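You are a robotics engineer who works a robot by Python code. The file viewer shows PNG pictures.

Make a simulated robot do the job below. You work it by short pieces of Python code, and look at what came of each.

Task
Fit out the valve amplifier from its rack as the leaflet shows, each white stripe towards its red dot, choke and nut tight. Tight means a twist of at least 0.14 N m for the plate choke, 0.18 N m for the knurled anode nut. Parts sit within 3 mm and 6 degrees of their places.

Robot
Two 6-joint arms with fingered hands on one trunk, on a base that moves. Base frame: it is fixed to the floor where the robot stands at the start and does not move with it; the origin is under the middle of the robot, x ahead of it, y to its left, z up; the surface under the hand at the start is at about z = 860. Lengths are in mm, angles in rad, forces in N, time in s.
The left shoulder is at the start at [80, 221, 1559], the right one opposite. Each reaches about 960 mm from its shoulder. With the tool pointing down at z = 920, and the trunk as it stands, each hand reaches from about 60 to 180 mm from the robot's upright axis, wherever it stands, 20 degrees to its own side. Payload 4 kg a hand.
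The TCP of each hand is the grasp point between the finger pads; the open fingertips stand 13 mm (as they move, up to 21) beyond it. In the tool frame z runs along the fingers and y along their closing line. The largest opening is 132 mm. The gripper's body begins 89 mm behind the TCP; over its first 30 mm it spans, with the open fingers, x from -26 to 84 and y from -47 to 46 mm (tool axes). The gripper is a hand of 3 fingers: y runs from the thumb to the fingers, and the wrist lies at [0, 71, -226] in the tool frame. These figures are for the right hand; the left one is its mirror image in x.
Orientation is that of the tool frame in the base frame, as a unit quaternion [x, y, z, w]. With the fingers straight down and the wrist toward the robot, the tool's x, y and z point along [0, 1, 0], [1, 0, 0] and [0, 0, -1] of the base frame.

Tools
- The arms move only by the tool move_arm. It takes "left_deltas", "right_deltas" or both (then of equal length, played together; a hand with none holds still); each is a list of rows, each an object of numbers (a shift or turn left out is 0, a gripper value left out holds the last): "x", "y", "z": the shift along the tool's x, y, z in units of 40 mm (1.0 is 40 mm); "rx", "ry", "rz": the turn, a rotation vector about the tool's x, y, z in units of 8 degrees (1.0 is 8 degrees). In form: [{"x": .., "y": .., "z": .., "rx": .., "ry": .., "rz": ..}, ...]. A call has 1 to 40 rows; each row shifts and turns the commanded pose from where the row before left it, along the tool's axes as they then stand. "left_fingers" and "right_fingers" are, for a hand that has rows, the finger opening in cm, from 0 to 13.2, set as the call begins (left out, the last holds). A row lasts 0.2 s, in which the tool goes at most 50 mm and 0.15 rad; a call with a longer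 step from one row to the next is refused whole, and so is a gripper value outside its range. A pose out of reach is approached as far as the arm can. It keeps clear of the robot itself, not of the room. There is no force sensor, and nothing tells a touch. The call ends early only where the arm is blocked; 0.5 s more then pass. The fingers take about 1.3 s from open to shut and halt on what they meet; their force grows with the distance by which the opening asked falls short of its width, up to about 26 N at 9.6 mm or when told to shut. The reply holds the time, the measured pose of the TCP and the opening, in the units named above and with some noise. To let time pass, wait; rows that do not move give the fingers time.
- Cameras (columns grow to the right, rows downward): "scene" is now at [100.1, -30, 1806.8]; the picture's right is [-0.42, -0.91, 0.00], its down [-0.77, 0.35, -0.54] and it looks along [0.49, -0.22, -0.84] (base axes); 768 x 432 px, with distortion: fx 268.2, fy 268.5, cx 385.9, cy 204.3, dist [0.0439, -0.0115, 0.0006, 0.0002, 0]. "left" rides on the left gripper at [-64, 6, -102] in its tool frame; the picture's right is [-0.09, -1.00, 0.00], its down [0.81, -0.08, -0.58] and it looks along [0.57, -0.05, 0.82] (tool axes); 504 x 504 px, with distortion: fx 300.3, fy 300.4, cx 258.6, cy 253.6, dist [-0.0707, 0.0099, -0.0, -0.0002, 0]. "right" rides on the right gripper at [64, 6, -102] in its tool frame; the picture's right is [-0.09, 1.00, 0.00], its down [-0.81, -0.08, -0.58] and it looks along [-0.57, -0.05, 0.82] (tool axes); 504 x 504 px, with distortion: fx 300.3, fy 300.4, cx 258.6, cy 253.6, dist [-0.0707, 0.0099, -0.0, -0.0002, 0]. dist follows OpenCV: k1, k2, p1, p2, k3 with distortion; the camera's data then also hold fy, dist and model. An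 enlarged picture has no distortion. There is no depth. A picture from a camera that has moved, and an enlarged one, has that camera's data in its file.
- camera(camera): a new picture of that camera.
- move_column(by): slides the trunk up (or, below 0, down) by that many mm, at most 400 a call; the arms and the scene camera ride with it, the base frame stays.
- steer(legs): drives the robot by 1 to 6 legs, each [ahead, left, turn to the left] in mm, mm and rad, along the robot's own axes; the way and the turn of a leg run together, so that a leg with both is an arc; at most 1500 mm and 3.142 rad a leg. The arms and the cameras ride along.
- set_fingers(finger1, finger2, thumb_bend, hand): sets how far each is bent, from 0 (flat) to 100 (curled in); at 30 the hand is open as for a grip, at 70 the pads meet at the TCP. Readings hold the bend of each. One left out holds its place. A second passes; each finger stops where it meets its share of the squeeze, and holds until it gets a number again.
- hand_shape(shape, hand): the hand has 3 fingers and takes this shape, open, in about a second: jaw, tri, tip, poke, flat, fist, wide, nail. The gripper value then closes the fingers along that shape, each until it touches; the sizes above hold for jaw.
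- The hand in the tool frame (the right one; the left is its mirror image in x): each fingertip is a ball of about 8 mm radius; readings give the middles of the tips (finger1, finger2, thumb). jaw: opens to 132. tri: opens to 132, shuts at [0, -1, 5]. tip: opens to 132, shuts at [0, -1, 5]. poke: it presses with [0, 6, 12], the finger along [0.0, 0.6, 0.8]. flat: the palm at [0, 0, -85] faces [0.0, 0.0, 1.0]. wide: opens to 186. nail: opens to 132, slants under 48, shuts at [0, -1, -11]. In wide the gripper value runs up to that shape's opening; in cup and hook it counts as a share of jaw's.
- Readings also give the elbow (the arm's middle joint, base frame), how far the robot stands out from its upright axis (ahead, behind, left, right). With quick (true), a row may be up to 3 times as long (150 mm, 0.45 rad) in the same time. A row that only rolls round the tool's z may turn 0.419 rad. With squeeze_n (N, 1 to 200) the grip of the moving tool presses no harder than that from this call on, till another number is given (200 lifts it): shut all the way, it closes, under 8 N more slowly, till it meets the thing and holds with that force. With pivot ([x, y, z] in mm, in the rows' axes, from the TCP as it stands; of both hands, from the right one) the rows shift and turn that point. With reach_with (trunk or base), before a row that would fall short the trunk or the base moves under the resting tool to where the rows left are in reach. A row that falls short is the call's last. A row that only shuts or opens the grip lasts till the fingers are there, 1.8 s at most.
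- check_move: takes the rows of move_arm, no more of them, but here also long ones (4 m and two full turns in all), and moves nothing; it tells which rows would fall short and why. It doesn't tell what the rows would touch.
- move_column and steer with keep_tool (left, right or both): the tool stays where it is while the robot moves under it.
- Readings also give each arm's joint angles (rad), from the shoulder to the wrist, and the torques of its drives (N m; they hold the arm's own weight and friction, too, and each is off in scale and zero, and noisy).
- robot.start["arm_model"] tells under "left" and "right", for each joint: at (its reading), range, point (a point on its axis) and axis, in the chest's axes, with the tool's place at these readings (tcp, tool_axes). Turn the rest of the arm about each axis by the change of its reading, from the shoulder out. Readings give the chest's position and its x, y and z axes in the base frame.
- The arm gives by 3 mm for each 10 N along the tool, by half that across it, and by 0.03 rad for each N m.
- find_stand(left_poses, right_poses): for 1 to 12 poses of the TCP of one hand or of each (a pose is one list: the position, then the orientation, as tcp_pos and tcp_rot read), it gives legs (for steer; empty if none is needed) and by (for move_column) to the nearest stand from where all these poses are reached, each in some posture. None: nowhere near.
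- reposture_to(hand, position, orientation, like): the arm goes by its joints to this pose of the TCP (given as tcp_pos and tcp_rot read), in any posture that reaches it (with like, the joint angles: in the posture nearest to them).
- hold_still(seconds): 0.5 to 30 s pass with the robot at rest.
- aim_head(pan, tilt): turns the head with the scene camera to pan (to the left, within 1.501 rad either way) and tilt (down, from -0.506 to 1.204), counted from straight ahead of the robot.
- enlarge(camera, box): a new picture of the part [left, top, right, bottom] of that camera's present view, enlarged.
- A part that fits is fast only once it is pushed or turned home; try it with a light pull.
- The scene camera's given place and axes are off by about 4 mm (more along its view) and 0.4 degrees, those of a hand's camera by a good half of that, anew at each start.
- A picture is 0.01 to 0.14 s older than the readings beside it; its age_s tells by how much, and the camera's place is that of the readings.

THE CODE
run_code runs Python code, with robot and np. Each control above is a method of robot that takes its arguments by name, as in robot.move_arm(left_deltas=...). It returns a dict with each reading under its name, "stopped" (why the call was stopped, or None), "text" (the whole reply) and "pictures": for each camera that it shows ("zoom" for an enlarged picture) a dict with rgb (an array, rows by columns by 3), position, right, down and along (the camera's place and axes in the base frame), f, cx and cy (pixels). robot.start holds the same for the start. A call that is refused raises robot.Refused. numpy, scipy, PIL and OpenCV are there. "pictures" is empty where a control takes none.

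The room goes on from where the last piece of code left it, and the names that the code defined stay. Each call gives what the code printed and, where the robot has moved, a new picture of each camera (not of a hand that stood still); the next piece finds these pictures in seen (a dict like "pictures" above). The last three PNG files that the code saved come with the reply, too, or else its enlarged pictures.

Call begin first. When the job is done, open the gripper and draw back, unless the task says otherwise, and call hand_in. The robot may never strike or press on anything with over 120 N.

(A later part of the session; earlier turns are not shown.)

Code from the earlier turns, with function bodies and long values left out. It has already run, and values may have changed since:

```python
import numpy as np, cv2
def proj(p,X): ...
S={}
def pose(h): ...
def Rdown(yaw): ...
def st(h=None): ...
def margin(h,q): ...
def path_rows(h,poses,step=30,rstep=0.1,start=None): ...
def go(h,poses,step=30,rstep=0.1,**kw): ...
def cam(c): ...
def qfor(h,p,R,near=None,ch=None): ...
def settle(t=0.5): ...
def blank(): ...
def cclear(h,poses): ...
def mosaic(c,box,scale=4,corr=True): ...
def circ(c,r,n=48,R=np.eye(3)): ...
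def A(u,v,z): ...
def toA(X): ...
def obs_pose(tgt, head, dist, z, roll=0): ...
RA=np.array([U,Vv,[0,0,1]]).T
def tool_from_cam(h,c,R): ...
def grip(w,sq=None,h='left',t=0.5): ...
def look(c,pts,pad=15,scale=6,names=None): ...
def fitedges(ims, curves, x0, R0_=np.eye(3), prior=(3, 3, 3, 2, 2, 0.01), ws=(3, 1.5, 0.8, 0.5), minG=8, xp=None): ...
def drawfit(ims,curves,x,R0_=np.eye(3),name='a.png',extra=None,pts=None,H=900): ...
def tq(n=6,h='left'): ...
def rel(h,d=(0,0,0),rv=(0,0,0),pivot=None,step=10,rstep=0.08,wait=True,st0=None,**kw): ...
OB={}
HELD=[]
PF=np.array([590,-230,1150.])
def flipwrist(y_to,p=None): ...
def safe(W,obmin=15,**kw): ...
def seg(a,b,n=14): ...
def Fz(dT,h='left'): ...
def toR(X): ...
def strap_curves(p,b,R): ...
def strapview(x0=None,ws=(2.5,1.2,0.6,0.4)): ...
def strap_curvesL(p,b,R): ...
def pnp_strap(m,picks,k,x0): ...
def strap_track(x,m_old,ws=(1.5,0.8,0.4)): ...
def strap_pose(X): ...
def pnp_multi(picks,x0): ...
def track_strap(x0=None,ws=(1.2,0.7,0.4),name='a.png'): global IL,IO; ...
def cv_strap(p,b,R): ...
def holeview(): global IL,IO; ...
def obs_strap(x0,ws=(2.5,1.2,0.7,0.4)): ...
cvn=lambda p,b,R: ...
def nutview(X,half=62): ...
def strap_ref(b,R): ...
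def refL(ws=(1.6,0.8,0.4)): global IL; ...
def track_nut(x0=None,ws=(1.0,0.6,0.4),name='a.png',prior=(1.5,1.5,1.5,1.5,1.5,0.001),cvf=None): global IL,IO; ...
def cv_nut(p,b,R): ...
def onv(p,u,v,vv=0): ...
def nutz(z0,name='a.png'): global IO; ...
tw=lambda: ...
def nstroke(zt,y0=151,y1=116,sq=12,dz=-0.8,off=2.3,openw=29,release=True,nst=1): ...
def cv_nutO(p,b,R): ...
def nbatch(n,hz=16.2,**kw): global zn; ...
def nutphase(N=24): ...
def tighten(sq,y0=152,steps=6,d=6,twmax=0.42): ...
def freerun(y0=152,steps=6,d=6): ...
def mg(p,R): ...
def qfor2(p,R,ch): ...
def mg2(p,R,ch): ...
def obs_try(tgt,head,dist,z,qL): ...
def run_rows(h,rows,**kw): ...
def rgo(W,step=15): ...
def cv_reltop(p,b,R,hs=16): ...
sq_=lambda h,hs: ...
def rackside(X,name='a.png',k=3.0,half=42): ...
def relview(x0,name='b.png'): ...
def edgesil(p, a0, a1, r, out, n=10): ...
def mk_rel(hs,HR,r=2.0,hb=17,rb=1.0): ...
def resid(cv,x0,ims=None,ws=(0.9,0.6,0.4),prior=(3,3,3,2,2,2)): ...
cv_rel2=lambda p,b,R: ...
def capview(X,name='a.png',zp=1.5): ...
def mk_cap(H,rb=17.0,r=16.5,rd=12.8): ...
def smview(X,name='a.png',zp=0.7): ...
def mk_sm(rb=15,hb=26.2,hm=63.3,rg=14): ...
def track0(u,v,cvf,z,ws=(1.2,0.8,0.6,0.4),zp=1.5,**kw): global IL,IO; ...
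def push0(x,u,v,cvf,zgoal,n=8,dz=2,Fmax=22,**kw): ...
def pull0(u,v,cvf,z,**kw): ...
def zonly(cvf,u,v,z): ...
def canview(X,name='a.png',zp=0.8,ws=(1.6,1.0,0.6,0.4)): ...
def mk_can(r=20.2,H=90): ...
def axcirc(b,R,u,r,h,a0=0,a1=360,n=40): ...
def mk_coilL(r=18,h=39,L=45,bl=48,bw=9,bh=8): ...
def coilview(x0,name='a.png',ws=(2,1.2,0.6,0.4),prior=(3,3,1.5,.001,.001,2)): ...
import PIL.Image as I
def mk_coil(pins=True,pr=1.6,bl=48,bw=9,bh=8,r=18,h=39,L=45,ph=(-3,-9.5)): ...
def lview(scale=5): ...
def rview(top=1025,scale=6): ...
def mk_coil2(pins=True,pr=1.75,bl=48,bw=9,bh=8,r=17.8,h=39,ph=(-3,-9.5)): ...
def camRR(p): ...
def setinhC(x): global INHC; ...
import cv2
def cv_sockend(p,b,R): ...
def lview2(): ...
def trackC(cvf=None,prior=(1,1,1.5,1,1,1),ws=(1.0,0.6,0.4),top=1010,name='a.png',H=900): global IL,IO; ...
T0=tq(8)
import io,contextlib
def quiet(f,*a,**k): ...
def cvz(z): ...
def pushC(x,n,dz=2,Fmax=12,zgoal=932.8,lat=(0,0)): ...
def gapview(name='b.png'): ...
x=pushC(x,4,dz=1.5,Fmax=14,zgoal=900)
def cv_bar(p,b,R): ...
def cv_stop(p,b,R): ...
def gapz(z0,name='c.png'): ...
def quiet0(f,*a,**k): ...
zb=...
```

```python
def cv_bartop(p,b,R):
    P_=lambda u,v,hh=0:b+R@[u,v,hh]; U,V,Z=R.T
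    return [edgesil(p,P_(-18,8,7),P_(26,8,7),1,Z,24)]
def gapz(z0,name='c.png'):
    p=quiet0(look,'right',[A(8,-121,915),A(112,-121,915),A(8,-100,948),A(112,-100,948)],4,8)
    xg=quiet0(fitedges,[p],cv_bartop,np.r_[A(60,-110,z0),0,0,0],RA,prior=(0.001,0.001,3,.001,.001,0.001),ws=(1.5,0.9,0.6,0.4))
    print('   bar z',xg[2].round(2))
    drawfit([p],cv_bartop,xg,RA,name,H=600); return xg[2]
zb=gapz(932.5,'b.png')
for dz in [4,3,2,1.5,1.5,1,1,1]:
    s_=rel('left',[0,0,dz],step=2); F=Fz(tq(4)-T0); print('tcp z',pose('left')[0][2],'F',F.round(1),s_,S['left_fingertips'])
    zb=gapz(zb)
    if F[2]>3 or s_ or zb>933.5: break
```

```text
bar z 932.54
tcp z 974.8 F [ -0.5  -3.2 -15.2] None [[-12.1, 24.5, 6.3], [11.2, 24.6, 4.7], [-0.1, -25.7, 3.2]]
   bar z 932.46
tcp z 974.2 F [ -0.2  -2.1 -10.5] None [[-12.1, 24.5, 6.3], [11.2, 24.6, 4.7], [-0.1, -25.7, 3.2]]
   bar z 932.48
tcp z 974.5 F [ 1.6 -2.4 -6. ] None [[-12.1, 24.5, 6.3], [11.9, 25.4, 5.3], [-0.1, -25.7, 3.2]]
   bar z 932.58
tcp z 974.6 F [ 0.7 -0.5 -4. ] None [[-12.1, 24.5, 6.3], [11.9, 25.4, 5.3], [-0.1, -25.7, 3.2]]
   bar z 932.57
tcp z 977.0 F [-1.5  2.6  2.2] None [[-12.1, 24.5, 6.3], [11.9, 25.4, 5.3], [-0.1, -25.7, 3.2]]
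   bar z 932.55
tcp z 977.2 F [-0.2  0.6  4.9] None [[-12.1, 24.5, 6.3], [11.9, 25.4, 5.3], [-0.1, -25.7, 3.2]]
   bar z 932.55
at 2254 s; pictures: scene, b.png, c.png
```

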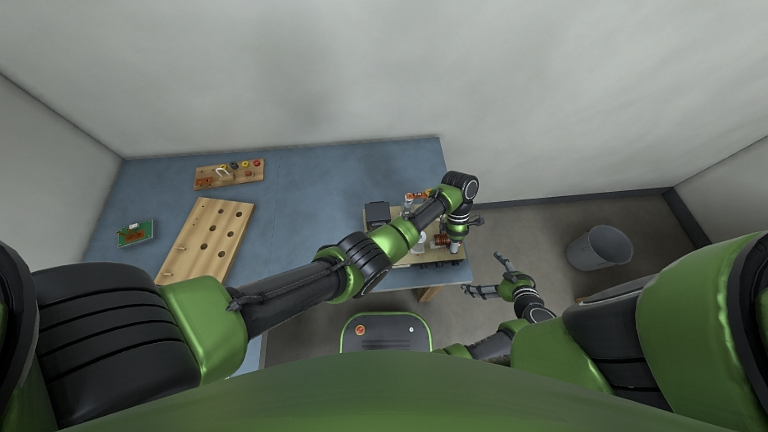

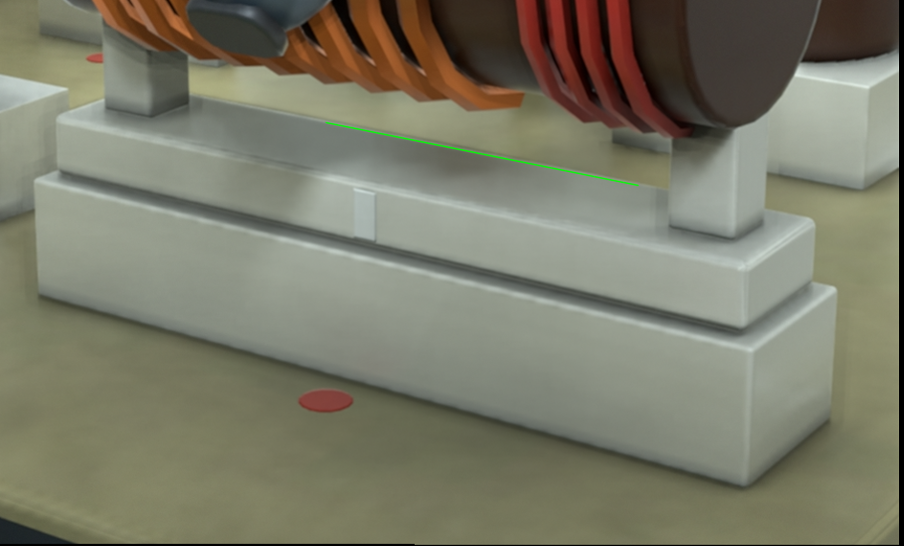

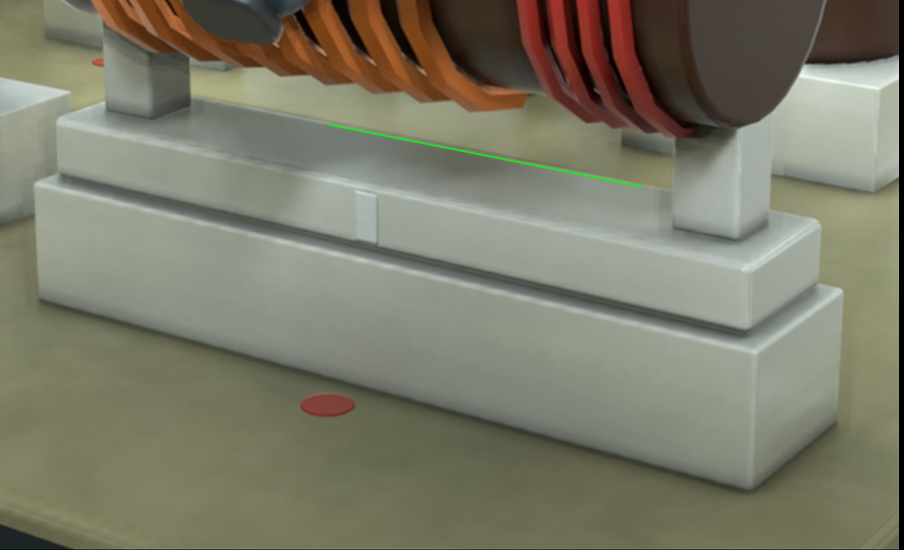

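```python
for dz in [0.8,0.8]:
    s_=rel('left',[0,0,dz],step=2); F=Fz(tq(4)-T0); print('tcp z',pose('left')[0][2],'F',F.round(1),s_,S['left_fingertips'])
    zb=gapz(zb)
    if F[2]>8 or s_ or zb>933.3: break
```

```text
tcp z 977.4 F [0.3 0.3 8.4] None [[-12.1, 24.5, 6.3], [11.9, 25.4, 5.3], [-0.2, -26.9, 3.1]]
   bar z 932.54
at 2257 s; pictures: scene, c.png
```

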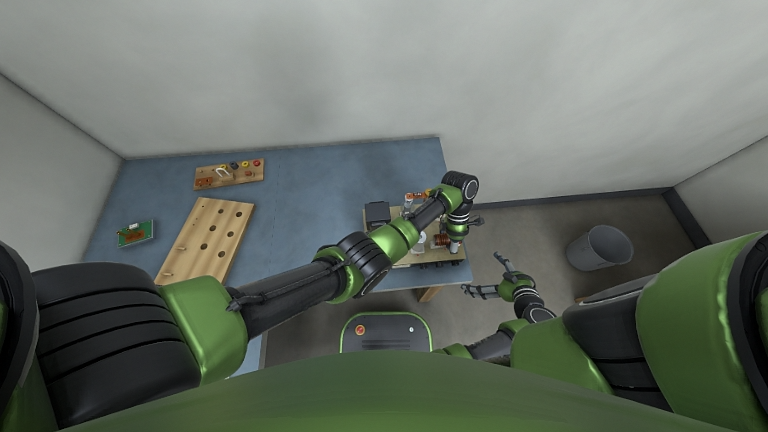

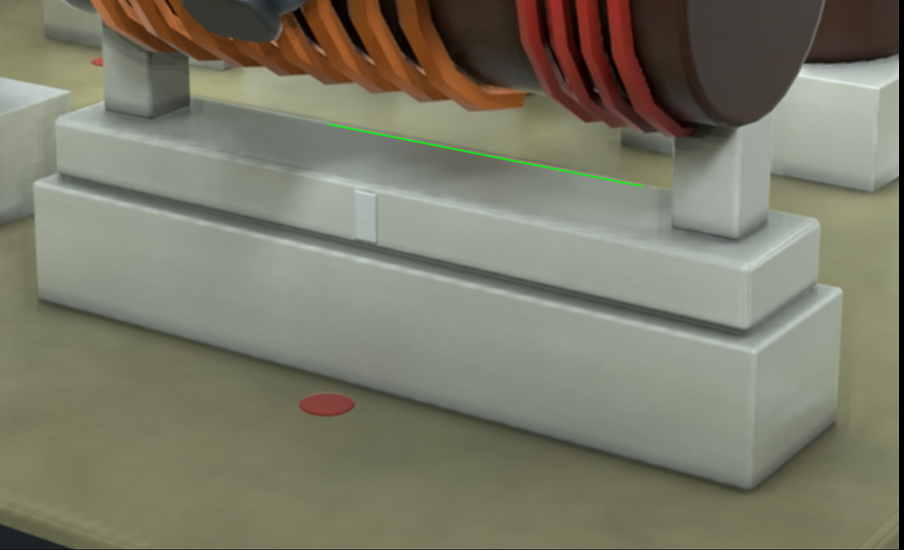

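```python
s_=rel('left',[0,0,-5],step=2); print(Fz(tq(4)-T0).round(1)); 
s_=rel('left',[0,0,1.5],step=2); print(Fz(tq(4)-T0).round(1)); zb=gapz(zb)
grip(52,t=1.0)
HELD[:]=[]
rel('left',[0,0,-1.5],step=2); T1=tq(6); print('free, after down',Fz(T1-T0).round(1),pose('left')[0][2])
for dz in [1.5,1.5,1,0.8,1,2]:
    s_=rel('left',[0,0,dz],step=2); print('free up: tcp z',pose('left')[0][2],'F',Fz(tq(4)-T1).round(1))
zb=gapz(zb)
```

```text
[ 0.4  0.3 -3.4]
[ 0.4  0.4 -1.2]
   bar z 932.55
grip 51.9 [[-11.9, 34.0, 5.7], [12.1, 33.1, 5.3], [-0.4, -34.5, 3.4]] [54.0, 55.0, 54.0]
free, after down [-0.   0.  -1.5] 973.7
free up: tcp z 975.6 F [0. 0. 0.]
free up: tcp z 977.8 F [0. 0. 0.]
free up: tcp z 978.3 F [-0.  -0.1 -0.4]
free up: tcp z 978.3 F [ 0.1 -0.   0.1]
free up: tcp z 979.5 F [-0.   0.  -0.2]
free up: tcp z 981.6 F [-0.1 -0.2 -0.1]
   bar z 932.57
at 2288 s; pictures: scene, left, c.png
```

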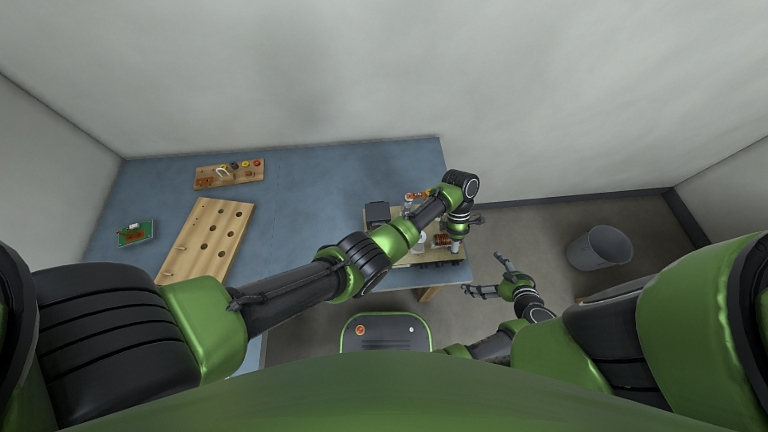

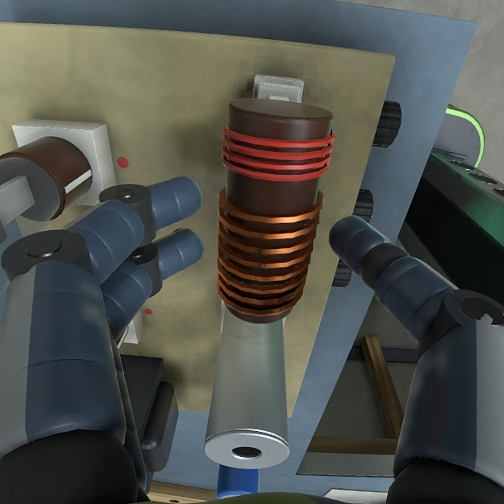

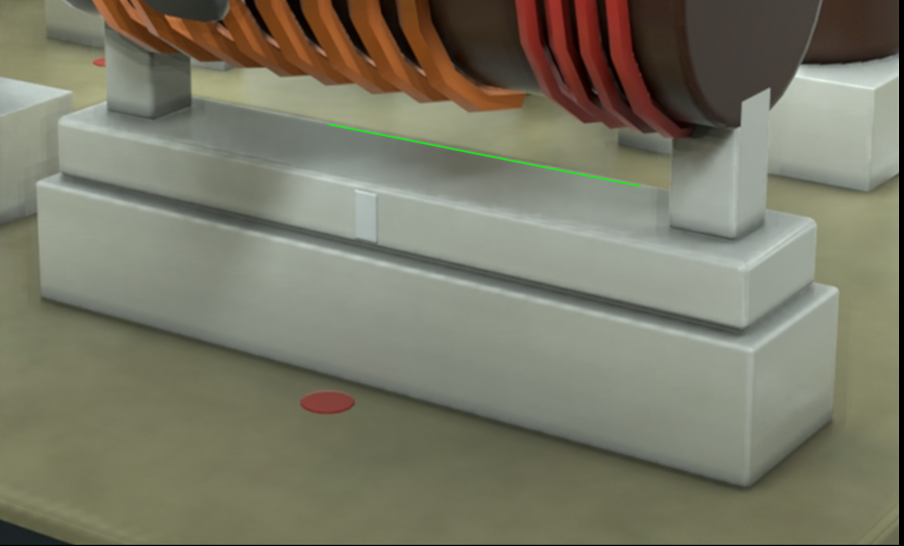

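View /workdir/runs/start0/leaf.png

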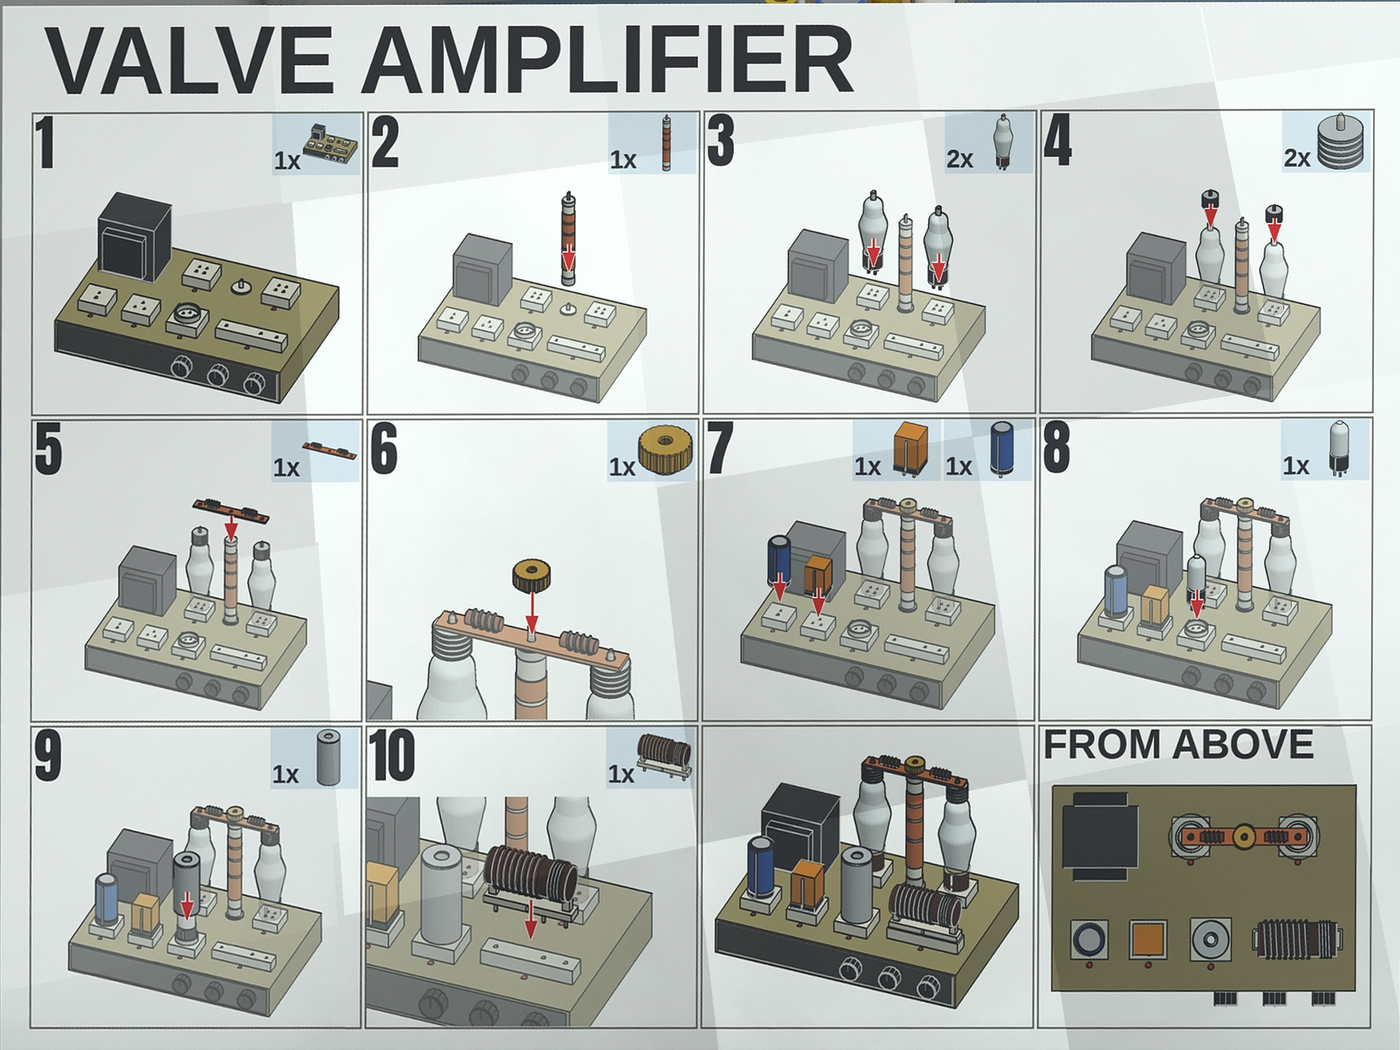

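```python
for i,uu in enumerate((28,60,92)): OB['coil%d'%i]=(*A(uu,-110,0)[:2],22,993)
obs={k:OB.pop(k) for k in ['coil0','coil1','coil2']}
p,R=pose('left')
W=[(A(60,-110,1012),Rdown(-44)),(A(60,-114,1030),Rdown(-36)),(A(60,-125,1070),Rdown(-20))]
safe(W); OB.update(obs); st()
blank()
```

```text
{'leaf': 349, 'wall': 401, 'z': 990, 'arm': 66, 'ob': 17, 'err': np.float64(0.0), 'margin': 0.07}
left p [ 119.8 -523.1 1069.8] y [ 0.941 -0.339 -0.002] z [-0.004 -0.005 -1.   ] w 51.9 q [-0.827, 0.41, 0.0, 1.396, 0.724, -1.868, 1.576]
right p [ -11.6 -506.5  983.3] y [ 0.142  0.988 -0.059] z [ 0.627 -0.136 -0.767] w 131.9 q [1.234, -0.668, 0.0, 2.019, 1.021, -1.012, 2.541]
base [46.4, -99.1, -0.897] chest [45.6, -101.7, 1581.2] t 2290.9 stopped None
at 2291 s; pictures: scene, left, blank.png
```

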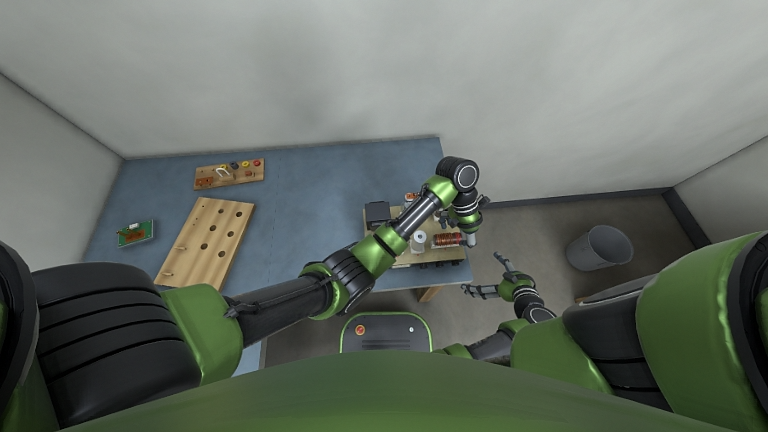

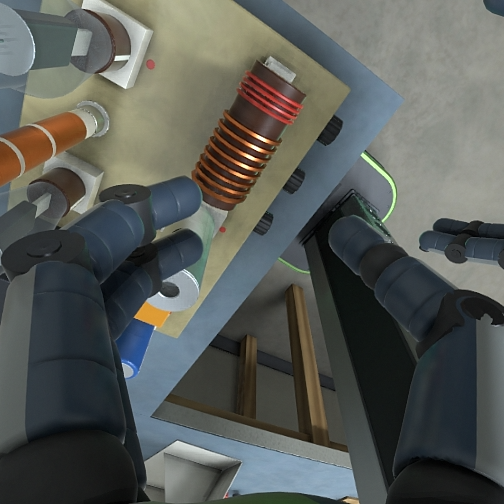

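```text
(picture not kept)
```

```python
for z in (945,955):
    o=obs_pose(A(40,-110,935),168,290,z)
    t=robot.check_move(right_deltas=path_rows('right',[o],15,0.1))['text']
    print(z,np.round(o[0]),toA(o[0]).round(),'every row is in reach' in t,cclear('right',[o]), '' if 'every row' in t else t[:150])
blank()
```

```text
945 [ -23. -487.  935.] [ 136. -250.  935.] True {'leaf': 468, 'wall': 611, 'z': 907, 'arm': 57, 'ob': 105, 'err': np.float64(0.0), 'margin': 0.27} 
955 [ -24. -487.  940.] [ 137. -250.  940.] True {'leaf': 461, 'wall': 611, 'z': 913, 'arm': 55, 'ob': 105, 'err': np.float64(0.0), 'margin': 0.29}
at 2291 s; pictures: scene, blank.png
```

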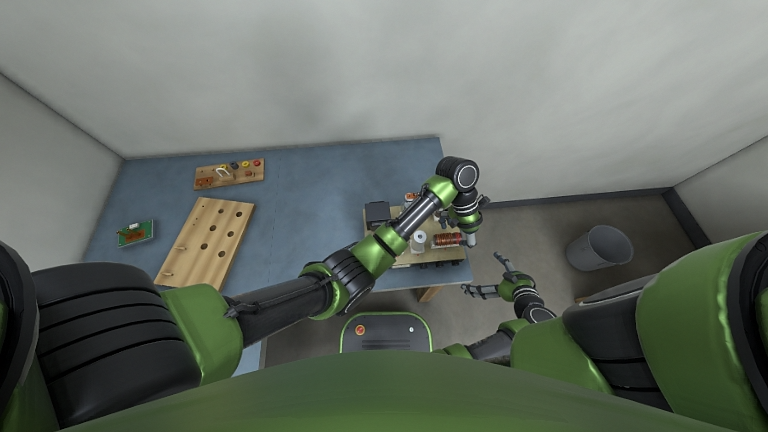

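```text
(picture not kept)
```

```python
o=obs_pose(A(40,-110,933),168,290,935)
c=cclear('right',[o]); print(c)
assert 'every row is in reach' in robot.check_move(right_deltas=path_rows('right',[o],12,0.08))['text'] and c['z']>895 and c['arm']>30
_=go('right',[o],12); settle(); st()
p=cam('right'); print(p['position'])
def rawzoom(c,pts,pad,scale,name):
    p=cam(c); q=proj(p,np.array(pts)); box=[int(max(0,q[:,0].min()-pad)),int(max(0,q[:,1].min()-pad)),int(min(503,q[:,0].max()+pad)),int(min(503,q[:,1].max()+pad))]
    m=mosaic(c,box,scale); im=m['rgb'][::-1,::-1] if c=='right' else m['rgb']
    I.fromarray(np.ascontiguousarray(im)).save(name); return m
rawzoom('right',[A(0,-121,915),A(112,-121,915),A(112,-100,960),A(0,-100,960)],8,9,'a.png')
rawzoom('right',[A(-200,-130,915),A(-10,-130,915),A(-10,-90,960),A(-200,-90,960)],6,9,'b.png');
```

```text
{'leaf': 452, 'wall': 600, 'z': 900, 'arm': 60, 'ob': 99, 'err': np.float64(0.0), 'margin': 0.25}
left p [ 119.7 -523.4 1069.7] y [ 0.941 -0.339 -0.002] z [-0.004 -0.005 -1.   ] w 51.9 q [-0.827, 0.41, 0.0, 1.396, 0.724, -1.868, 1.576]
right p [ -22.1 -487.4  927.9] y [ 0.156  0.985 -0.075] z [ 0.795 -0.17  -0.582] w 131.9 q [1.644, -0.522, 0.0, 1.639, 1.206, -1.384, 2.236]
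base [46.4, -99.1, -0.897] chest [45.5, -102.2, 1581.2] t 2292.9 stopped None
[-140.6 -461.1  935.8]
at 2293 s; pictures: scene, right, a.png, b.png
```

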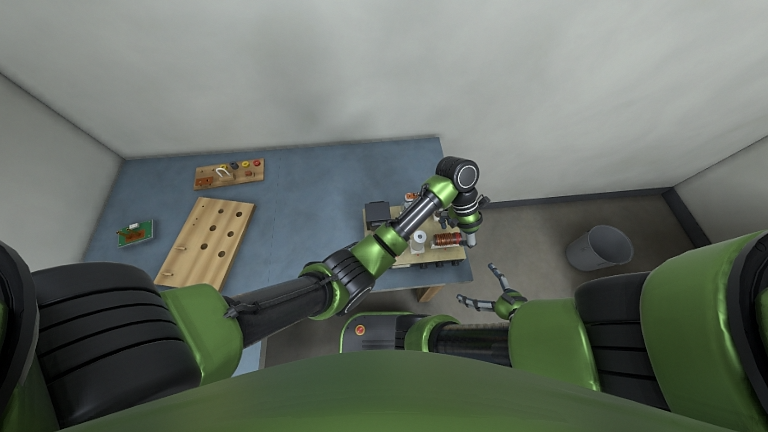

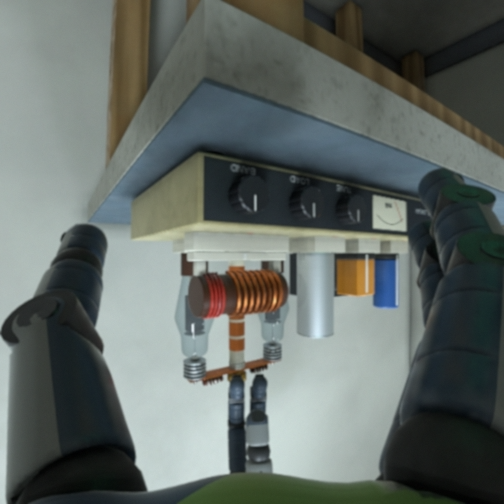

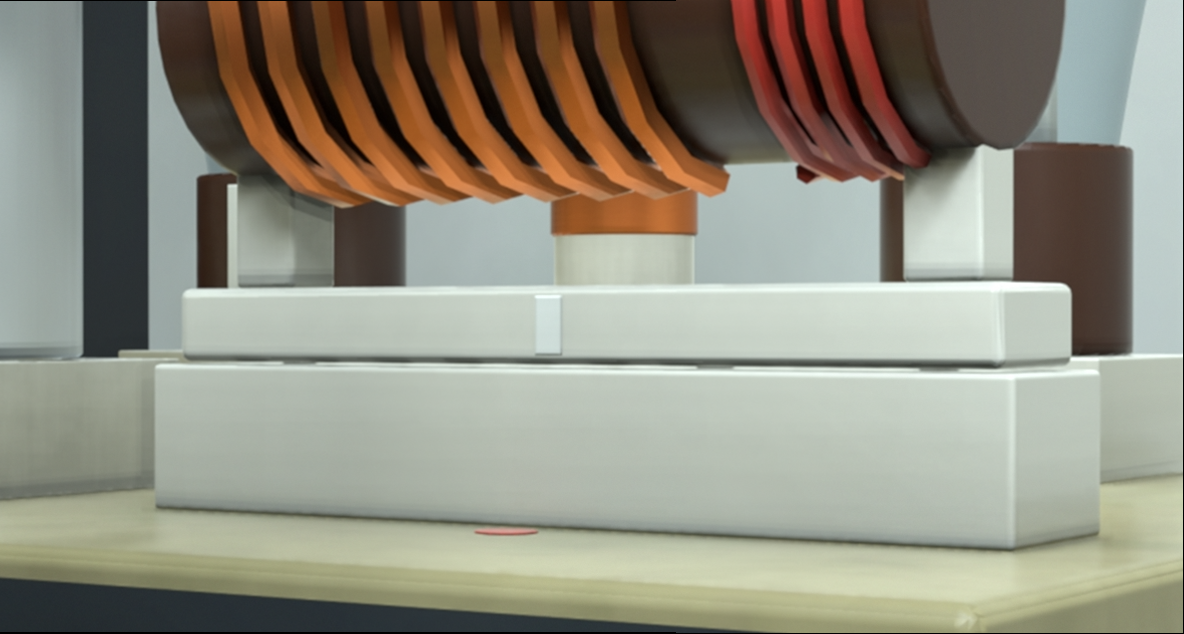

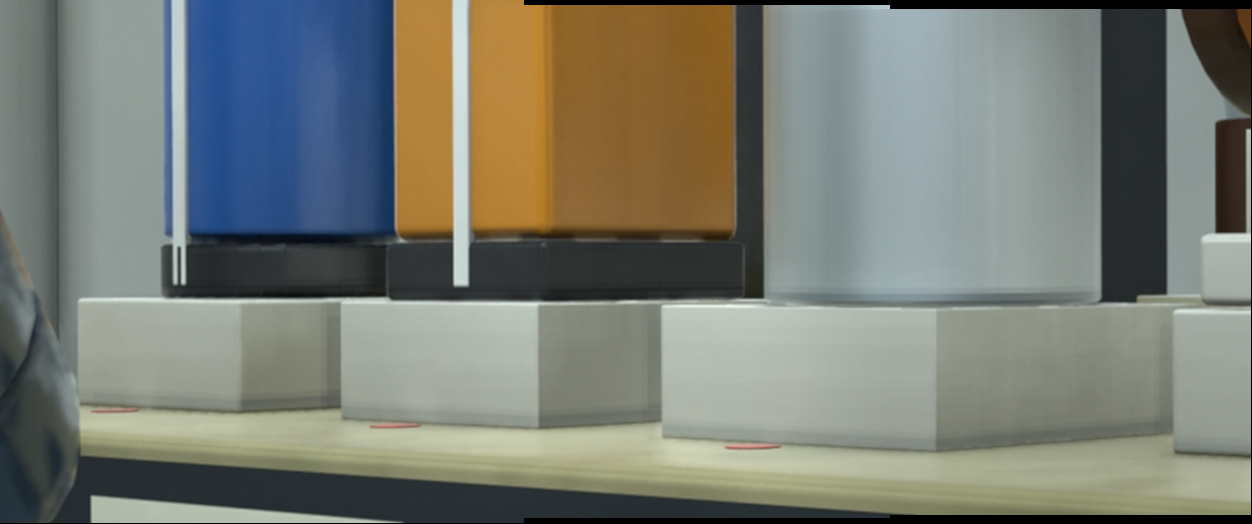

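```python
safe([(A(30,-135,1105),Rdown(-5)),(A(-60,-135,1130),Rdown(20)),(np.array([400,-330,1150.]),Rdown(50))])
for head,dist,z in [(168,300,1090),(160,300,1090),(175,280,1090),(165,270,1090)]:
    o=obs_pose(A(0,0,1080),head,dist,z)
    W=[obs_pose(A(40,-110,990),168,300,1040),o]
    t=robot.check_move(right_deltas=path_rows('right',W,25,0.12))['text']
    print(head,dist,z,np.round(o[0]),toA(o[0]).round(),'every row is in reach' in t,cclear('right',W), '' if 'every row' in t else t[:150])
blank()
```

```text
{'leaf': 187, 'wall': 396, 'z': 1065, 'arm': 61, 'ob': 56, 'err': np.float64(0.0), 'margin': 0.11}
168 300 1090 [  72. -537. 1080.] [ 102. -148. 1080.] False {'leaf': 433, 'wall': 509, 'z': 944, 'arm': 115, 'ob': 83, 'err': np.float64(9.6), 'margin': 0.0} right hand would fall short: row 8, 9, 10 (row 8: the arm would meet the robot's body; short by 21.0 mm and 0.017 rad; no clear posture reaches the la
160 300 1090 [  79. -513. 1080.] [  80. -161. 1080.] False {'leaf': 424, 'wall': 535, 'z': 944, 'arm': 102, 'ob': 79, 'err': np.float64(76.5), 'margin': 0.0} right hand would fall short: row 8, 9, 10 (row 8: the arm would meet the robot's body; short by 22.0 mm and 0.035 rad; no clear posture reaches the la
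175 280 1090 [  89. -561. 1079.] [ 106. -120. 1079.] False {'leaf': 435, 'wall': 474, 'z': 944, 'arm': 117, 'ob': 67, 'err': np.float64(18.6), 'margin': 0.0} right hand would fall short: row 8, 9, 10, 11 (row 8: the arm would meet the robot's body; short by 21.0 mm and 0.017 rad; no clear posture reaches th
165 270 1090 [ 103. -536. 1079.] [  78. -128. 1079.] False {'leaf': 430, 'wall': 497, 'z': 944, 'arm': 111, 'ob': 64, 'err': np.float64(110.8), 'margin': 0.0} right hand would fall short: row 7, 8, 9, 10, 11 (row 7: the arm would meet the robot's body; short by 6.0 mm and 0.0 rad; no clear posture reaches th
at 2298 s; pictures: scene, left, blank.png
```

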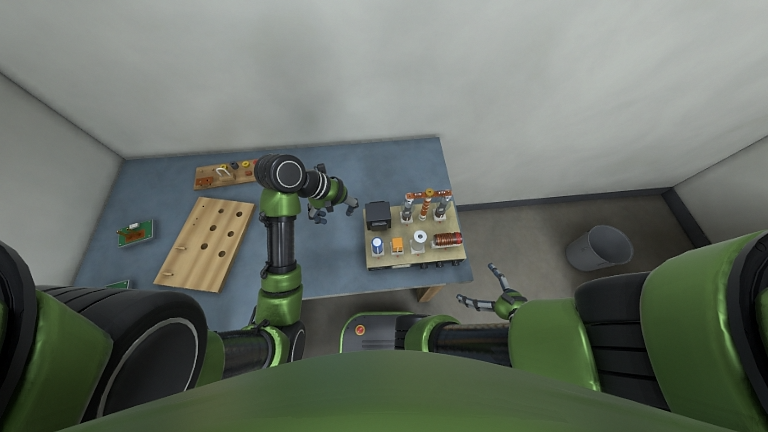

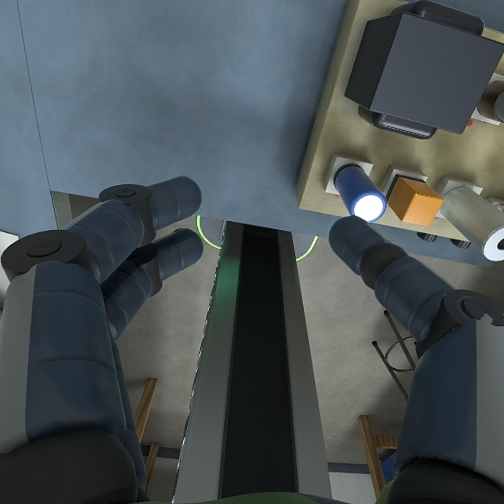

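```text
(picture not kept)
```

```python
for head,dist,z in [(168,400,1090),(175,380,1090),(185,340,1090),(190,300,1090),(180,350,1090),(200,300,1090)]:
    o=obs_pose(A(0,0,1080),head,dist,z)
    W=[obs_pose(A(40,-110,990),168,300,1040),o]
    t=robot.check_move(right_deltas=path_rows('right',W,25,0.12))['text']
    print(head,dist,z,np.round(o[0]),toA(o[0]).round(),'every row is in reach' in t,cclear('right',W), '' if 'every row' in t else t[:100])
blank()
```

```text
168 400 1090 [ -26. -516. 1081.] [ 158. -231. 1081.] True {'leaf': 435, 'wall': 592, 'z': 944, 'arm': 117, 'ob': 110, 'err': np.float64(0.0), 'margin': 0.27} 
175 380 1090 [ -11. -552. 1081.] [ 172. -195. 1081.] True {'leaf': 435, 'wall': 549, 'z': 944, 'arm': 117, 'ob': 110, 'err': np.float64(0.0), 'margin': 0.21} 
185 340 1090 [  29. -594. 1080.] [ 172. -137. 1080.] True {'leaf': 435, 'wall': 483, 'z': 944, 'arm': 117, 'ob': 92, 'err': np.float64(0.0), 'margin': 0.12} 
190 300 1090 [  71. -606. 1080.] [ 150.  -99. 1080.] True {'leaf': 435, 'wall': 441, 'z': 944, 'arm': 117, 'ob': 68, 'err': np.float64(0.0), 'margin': 0.07} 
180 350 1090 [  18. -575. 1080.] [ 167. -158. 1080.] True {'leaf': 435, 'wall': 508, 'z': 944, 'arm': 117, 'ob': 102, 'err': np.float64(0.0), 'margin': 0.14} 
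200 300 1090 [  79. -636. 1080.] [ 165.  -72. 1080.] True {'leaf': 435, 'wall': 408, 'z': 944, 'arm': 117, 'ob': 68, 'err': np.float64(0.0), 'margin': 0.12}
at 2298 s; pictures: scene, blank.png
```

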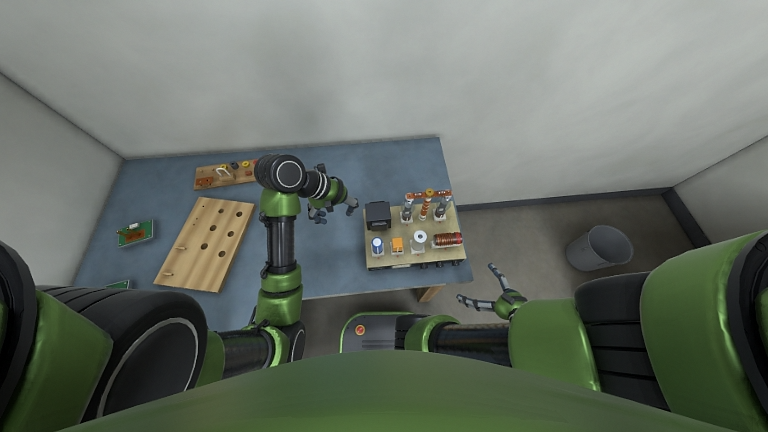

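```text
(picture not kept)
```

```python
W=[obs_pose(A(40,-110,990),168,300,1040),obs_pose(A(0,0,1080),182,345,1087)]
t=robot.check_move(right_deltas=path_rows('right',W,15,0.1))['text']; print(t[:60]); assert 'every row is in reach' in t
_=go('right',W,15); settle(); st()
print(cam('right')['position'])
rawzoom('right',[A(-80,0,1045),A(80,0,1045),A(80,0,1112),A(-80,0,1112)],10,10,'a.png');
```

```text
every row is in reach
right fingertips at the last pose, as 
left p [ 400.2 -330.1 1149.9] y [0.646 0.763 0.006] z [ 0.004  0.005 -1.   ] w 51.9 q [-0.065, -0.075, 0.0, 2.276, 0.709, -1.895, 2.171]
right p [  21.7 -582.3 1077.2] y [-0.084  0.994 -0.074] z [ 0.805  0.024 -0.593] w 131.9 q [1.066, -0.398, 0.0, 2.032, 1.114, -1.276, 2.848]
base [46.4, -99.1, -0.897] chest [46.9, -100.9, 1581.4] t 2302.5 stopped None
[ -98.4 -584.8 1085.3]
at 2302 s; pictures: scene, right, a.png
```

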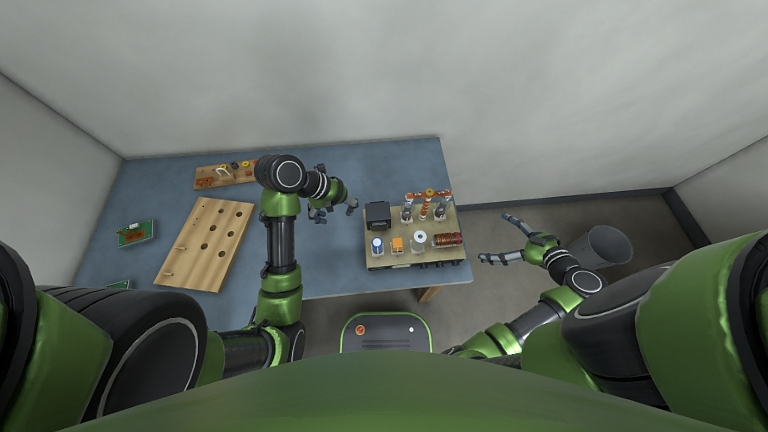

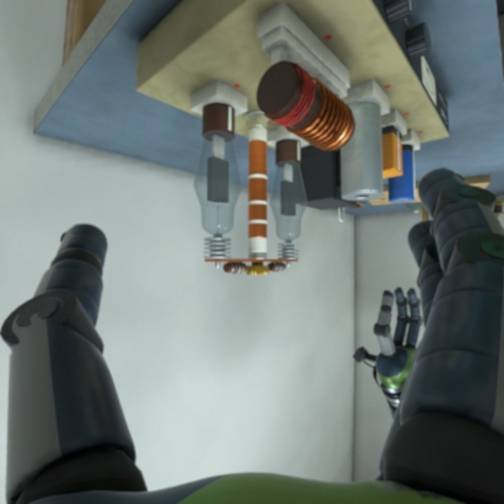

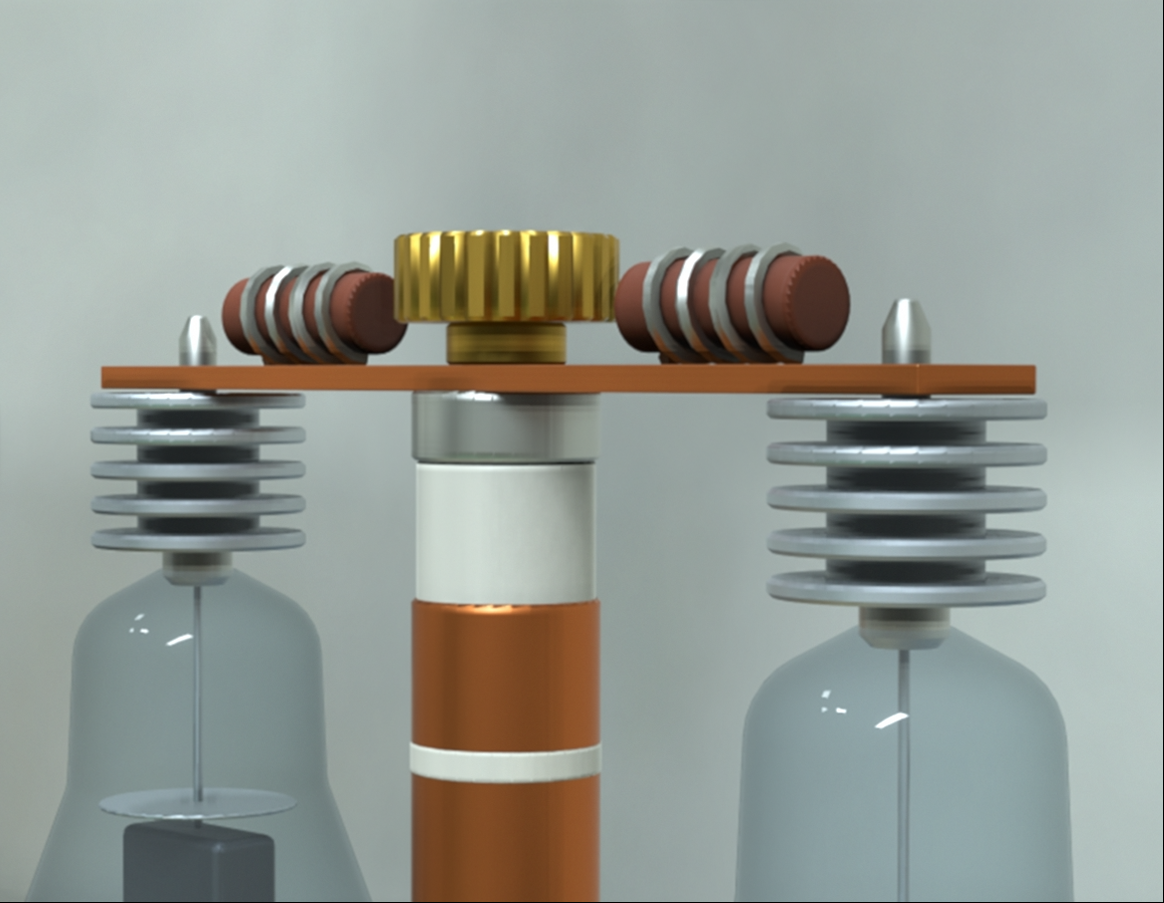

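```python
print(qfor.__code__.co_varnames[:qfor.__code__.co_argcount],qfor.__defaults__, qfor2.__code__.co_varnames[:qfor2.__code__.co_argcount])
for u in(-60,60):
    for z in (1076,1120):
        out=[]
        for psi in(-56,-46.4,-36,-26,-16,113,123,133.6,143):
            try:
                q=qfor('left',A(u,0,z),Rdown(psi))
            except TypeError:
                q=qfor(A(u,0,z),Rdown(psi))
            out.append((psi,None if q is None else round(margin('left',q),2)))
        print(u,z,out)
blank()
```

```text
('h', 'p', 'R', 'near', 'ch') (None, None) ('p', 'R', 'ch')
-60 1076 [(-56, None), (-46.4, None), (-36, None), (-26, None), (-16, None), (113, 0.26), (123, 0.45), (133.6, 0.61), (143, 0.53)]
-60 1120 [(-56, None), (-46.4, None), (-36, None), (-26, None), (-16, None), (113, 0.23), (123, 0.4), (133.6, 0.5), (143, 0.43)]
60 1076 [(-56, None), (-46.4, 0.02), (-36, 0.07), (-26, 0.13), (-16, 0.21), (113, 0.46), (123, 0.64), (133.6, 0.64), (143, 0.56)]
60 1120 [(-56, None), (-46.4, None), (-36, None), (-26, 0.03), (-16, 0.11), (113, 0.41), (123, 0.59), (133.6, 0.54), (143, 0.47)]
at 2302 s; pictures: blank.png
```

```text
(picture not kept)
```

```python
safe([(np.array(PF,float),Rdown(85))])
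print(flipwrist(212)); st()
W=[(np.array([450,-380,1165.]),Rdown(175)),(A(-60,0,1160),Rdown(133.6))]
print(cclear('left',W)); print(robot.check_move(left_deltas=path_rows('left',W,30,0.1))['text'][:200])
blank()
```

```text
{'leaf': 163, 'wall': 353, 'z': 1128, 'arm': 222, 'ob': 142, 'err': np.float64(0.0), 'margin': 0.11}
clear {'leaf': 162, 'wall': 242, 'z': 1126, 'arm': 241, 'ob': 243}
None
left p [ 590.3 -233.1 1149.8] y [-0.843 -0.537  0.004] z [-0.004 -0.003 -1.   ] w 51.9 q [0.147, 0.051, 0.0, 2.133, -0.71, -1.885, -2.155]
right p [  21.8 -582.1 1077.3] y [-0.085  0.993 -0.079] z [ 0.807  0.022 -0.591] w 131.9 q [1.066, -0.398, 0.0, 2.032, 1.114, -1.276, 2.847]
base [46.4, -99.1, -0.897] chest [47.4, -100.9, 1581.4] t 2313.0 stopped None
{'leaf': 189, 'wall': 328, 'z': 1131, 'arm': 164, 'ob': 48, 'err': np.float64(0.0), 'margin': 0.12}
every row is in reach
left fingertips at the last pose, as now bent (base frame): [[275.0, -498.0, 1154.0], [258.0, -515.0, 1154.0], [314.0, -556.0, 1155.0]]
at 2313 s; pictures: scene, left, blank.png
```

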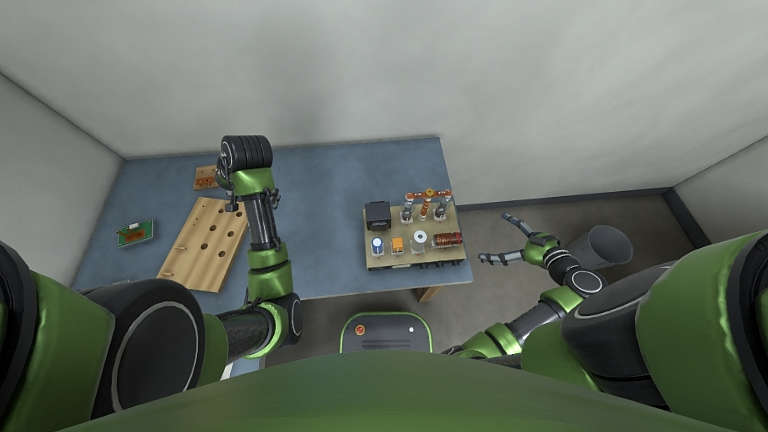

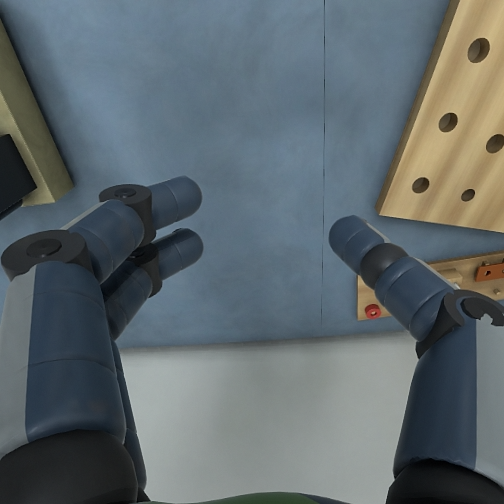

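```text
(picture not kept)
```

```python
safe(W+[(A(-60,0,1128),Rdown(133.6))]); 
def lcap(u,name='a.png'):
    p=look('left',[A(u+du,dv,z) for du in(-25,25) for dv in(-45,45) for z in(1060,1100)],10,4)
    st0=tool_from_cam(p['c'],p['R'])
    print('tcp(cam)',toA(st0[0]).round(2),'tcp(read)',toA(pose('left')[0]).round(2))
    cs=[circ(A(u,0,1086.3),14) if False else np.array([A(u+14*np.cos(t),14*np.sin(t),z) for t in np.linspace(0,2*np.pi,50)]) for z in(1085.5,1066.5)]
    im=p['rgb'].copy()
    for c in cs: cv2.polylines(im,[np.round(proj(p,c)*16).astype(np.int32)],False,(0,255,0),1,cv2.LINE_AA,4)
    I.fromarray(im).save(name); return p,st0
pl,st0=lcap(-60)
```

```text
{'leaf': 189, 'wall': 328, 'z': 1106, 'arm': 164, 'ob': 23, 'err': np.float64(0.0), 'margin': 0.12}
locate left 2 ['d_v1', 'd_v2'] err 0.01 [ 0.4  0.2  0.4 -0.  -0.2  0.4]
Traceback (most recent call last):
  File "code271", line 10, in <module>
    pl,st0=lcap(-60)
           ~~~~^^^^^
  File "code271", line 4, in lcap
    st0=tool_from_cam(p['c'],p['R'])
TypeError: tool_from_cam() missing 1 required positional argument: 'R'
at 2318 s; pictures: scene, left, 12944_zoom.png, 12945_zoom.png, 12946_zoom.png
```

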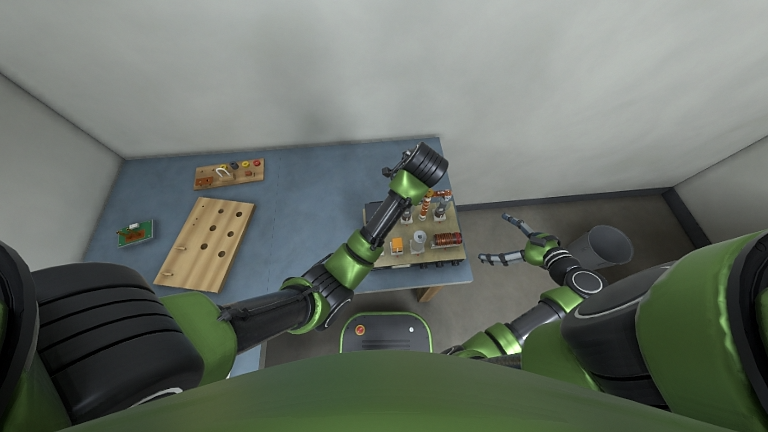

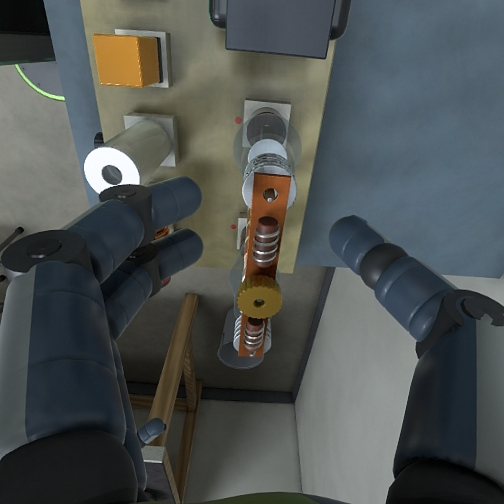

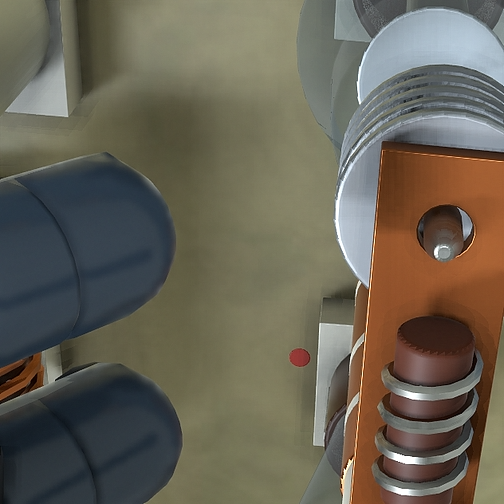

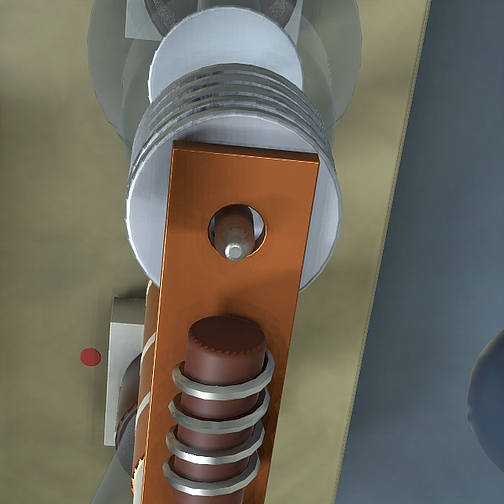

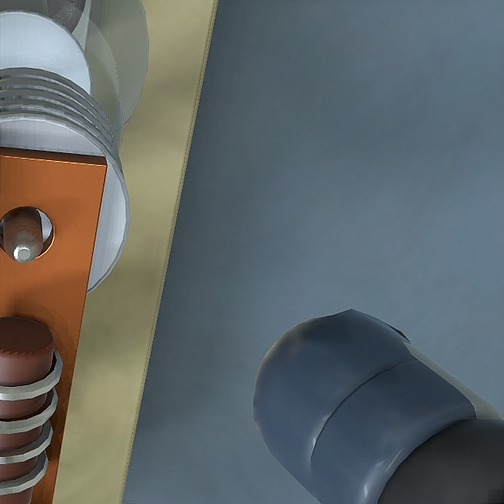

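```python
def lcap(u,name='a.png'):
    p=look('left',[A(u+du,dv,z) for du in(-25,25) for dv in(-45,45) for z in(1060,1100)],10,4)
    st0=tool_from_cam('left',p['c'],p['R'])
    print('tcp(cam)',toA(st0[0]).round(2),'tcp(read)',toA(pose('left')[0]).round(2))
    cs=[np.array([A(u+14*np.cos(t),14*np.sin(t),z) for t in np.linspace(0,2*np.pi,50)]) for z in(ZT,ZT-20)]
    im=p['rgb'].copy()
    for c in cs: cv2.polylines(im,[np.round(proj(p,c)*16).astype(np.int32)],False,(0,255,0),1,cv2.LINE_AA,4)
    I.fromarray(im).save(name); return p,st0
ZT=1085.5
pl,st0=lcap(-60)
po=look('right',[A(-80,0,1050),A(80,0,1050),A(80,0,1112),A(-80,0,1112)],10,8)
im=po['rgb'].copy()
for u in(-60,60):
    for z in(1065,1075,1085,1090):
        c=np.array([A(u+14*np.cos(t),14*np.sin(t),z) for t in np.linspace(0,2*np.pi,50)]); cv2.polylines(im,[np.round(proj(po,c)*16).astype(np.int32)],False,(0,255,0),1,cv2.LINE_AA,4)
I.fromarray(im).save('b.png')
```

```text
locate left 2 ['d_v1', 'd_v2'] err 0.01 [ 0.4  0.2  0.4 -0.  -0.2  0.5]
tcp(cam) [ -59.3    -2.14 1126.63] tcp(read) [ -58.68   -2.06 1126.5 ]
locate right 5 ['d_cap', 'd_coil', 'd_relay', 'd_small', 'd_v2'] err 0.05 [-0.  -1.7 -1.5  0.7 -0.  -0.8]
at 2318 s; pictures: a.png, b.png
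```

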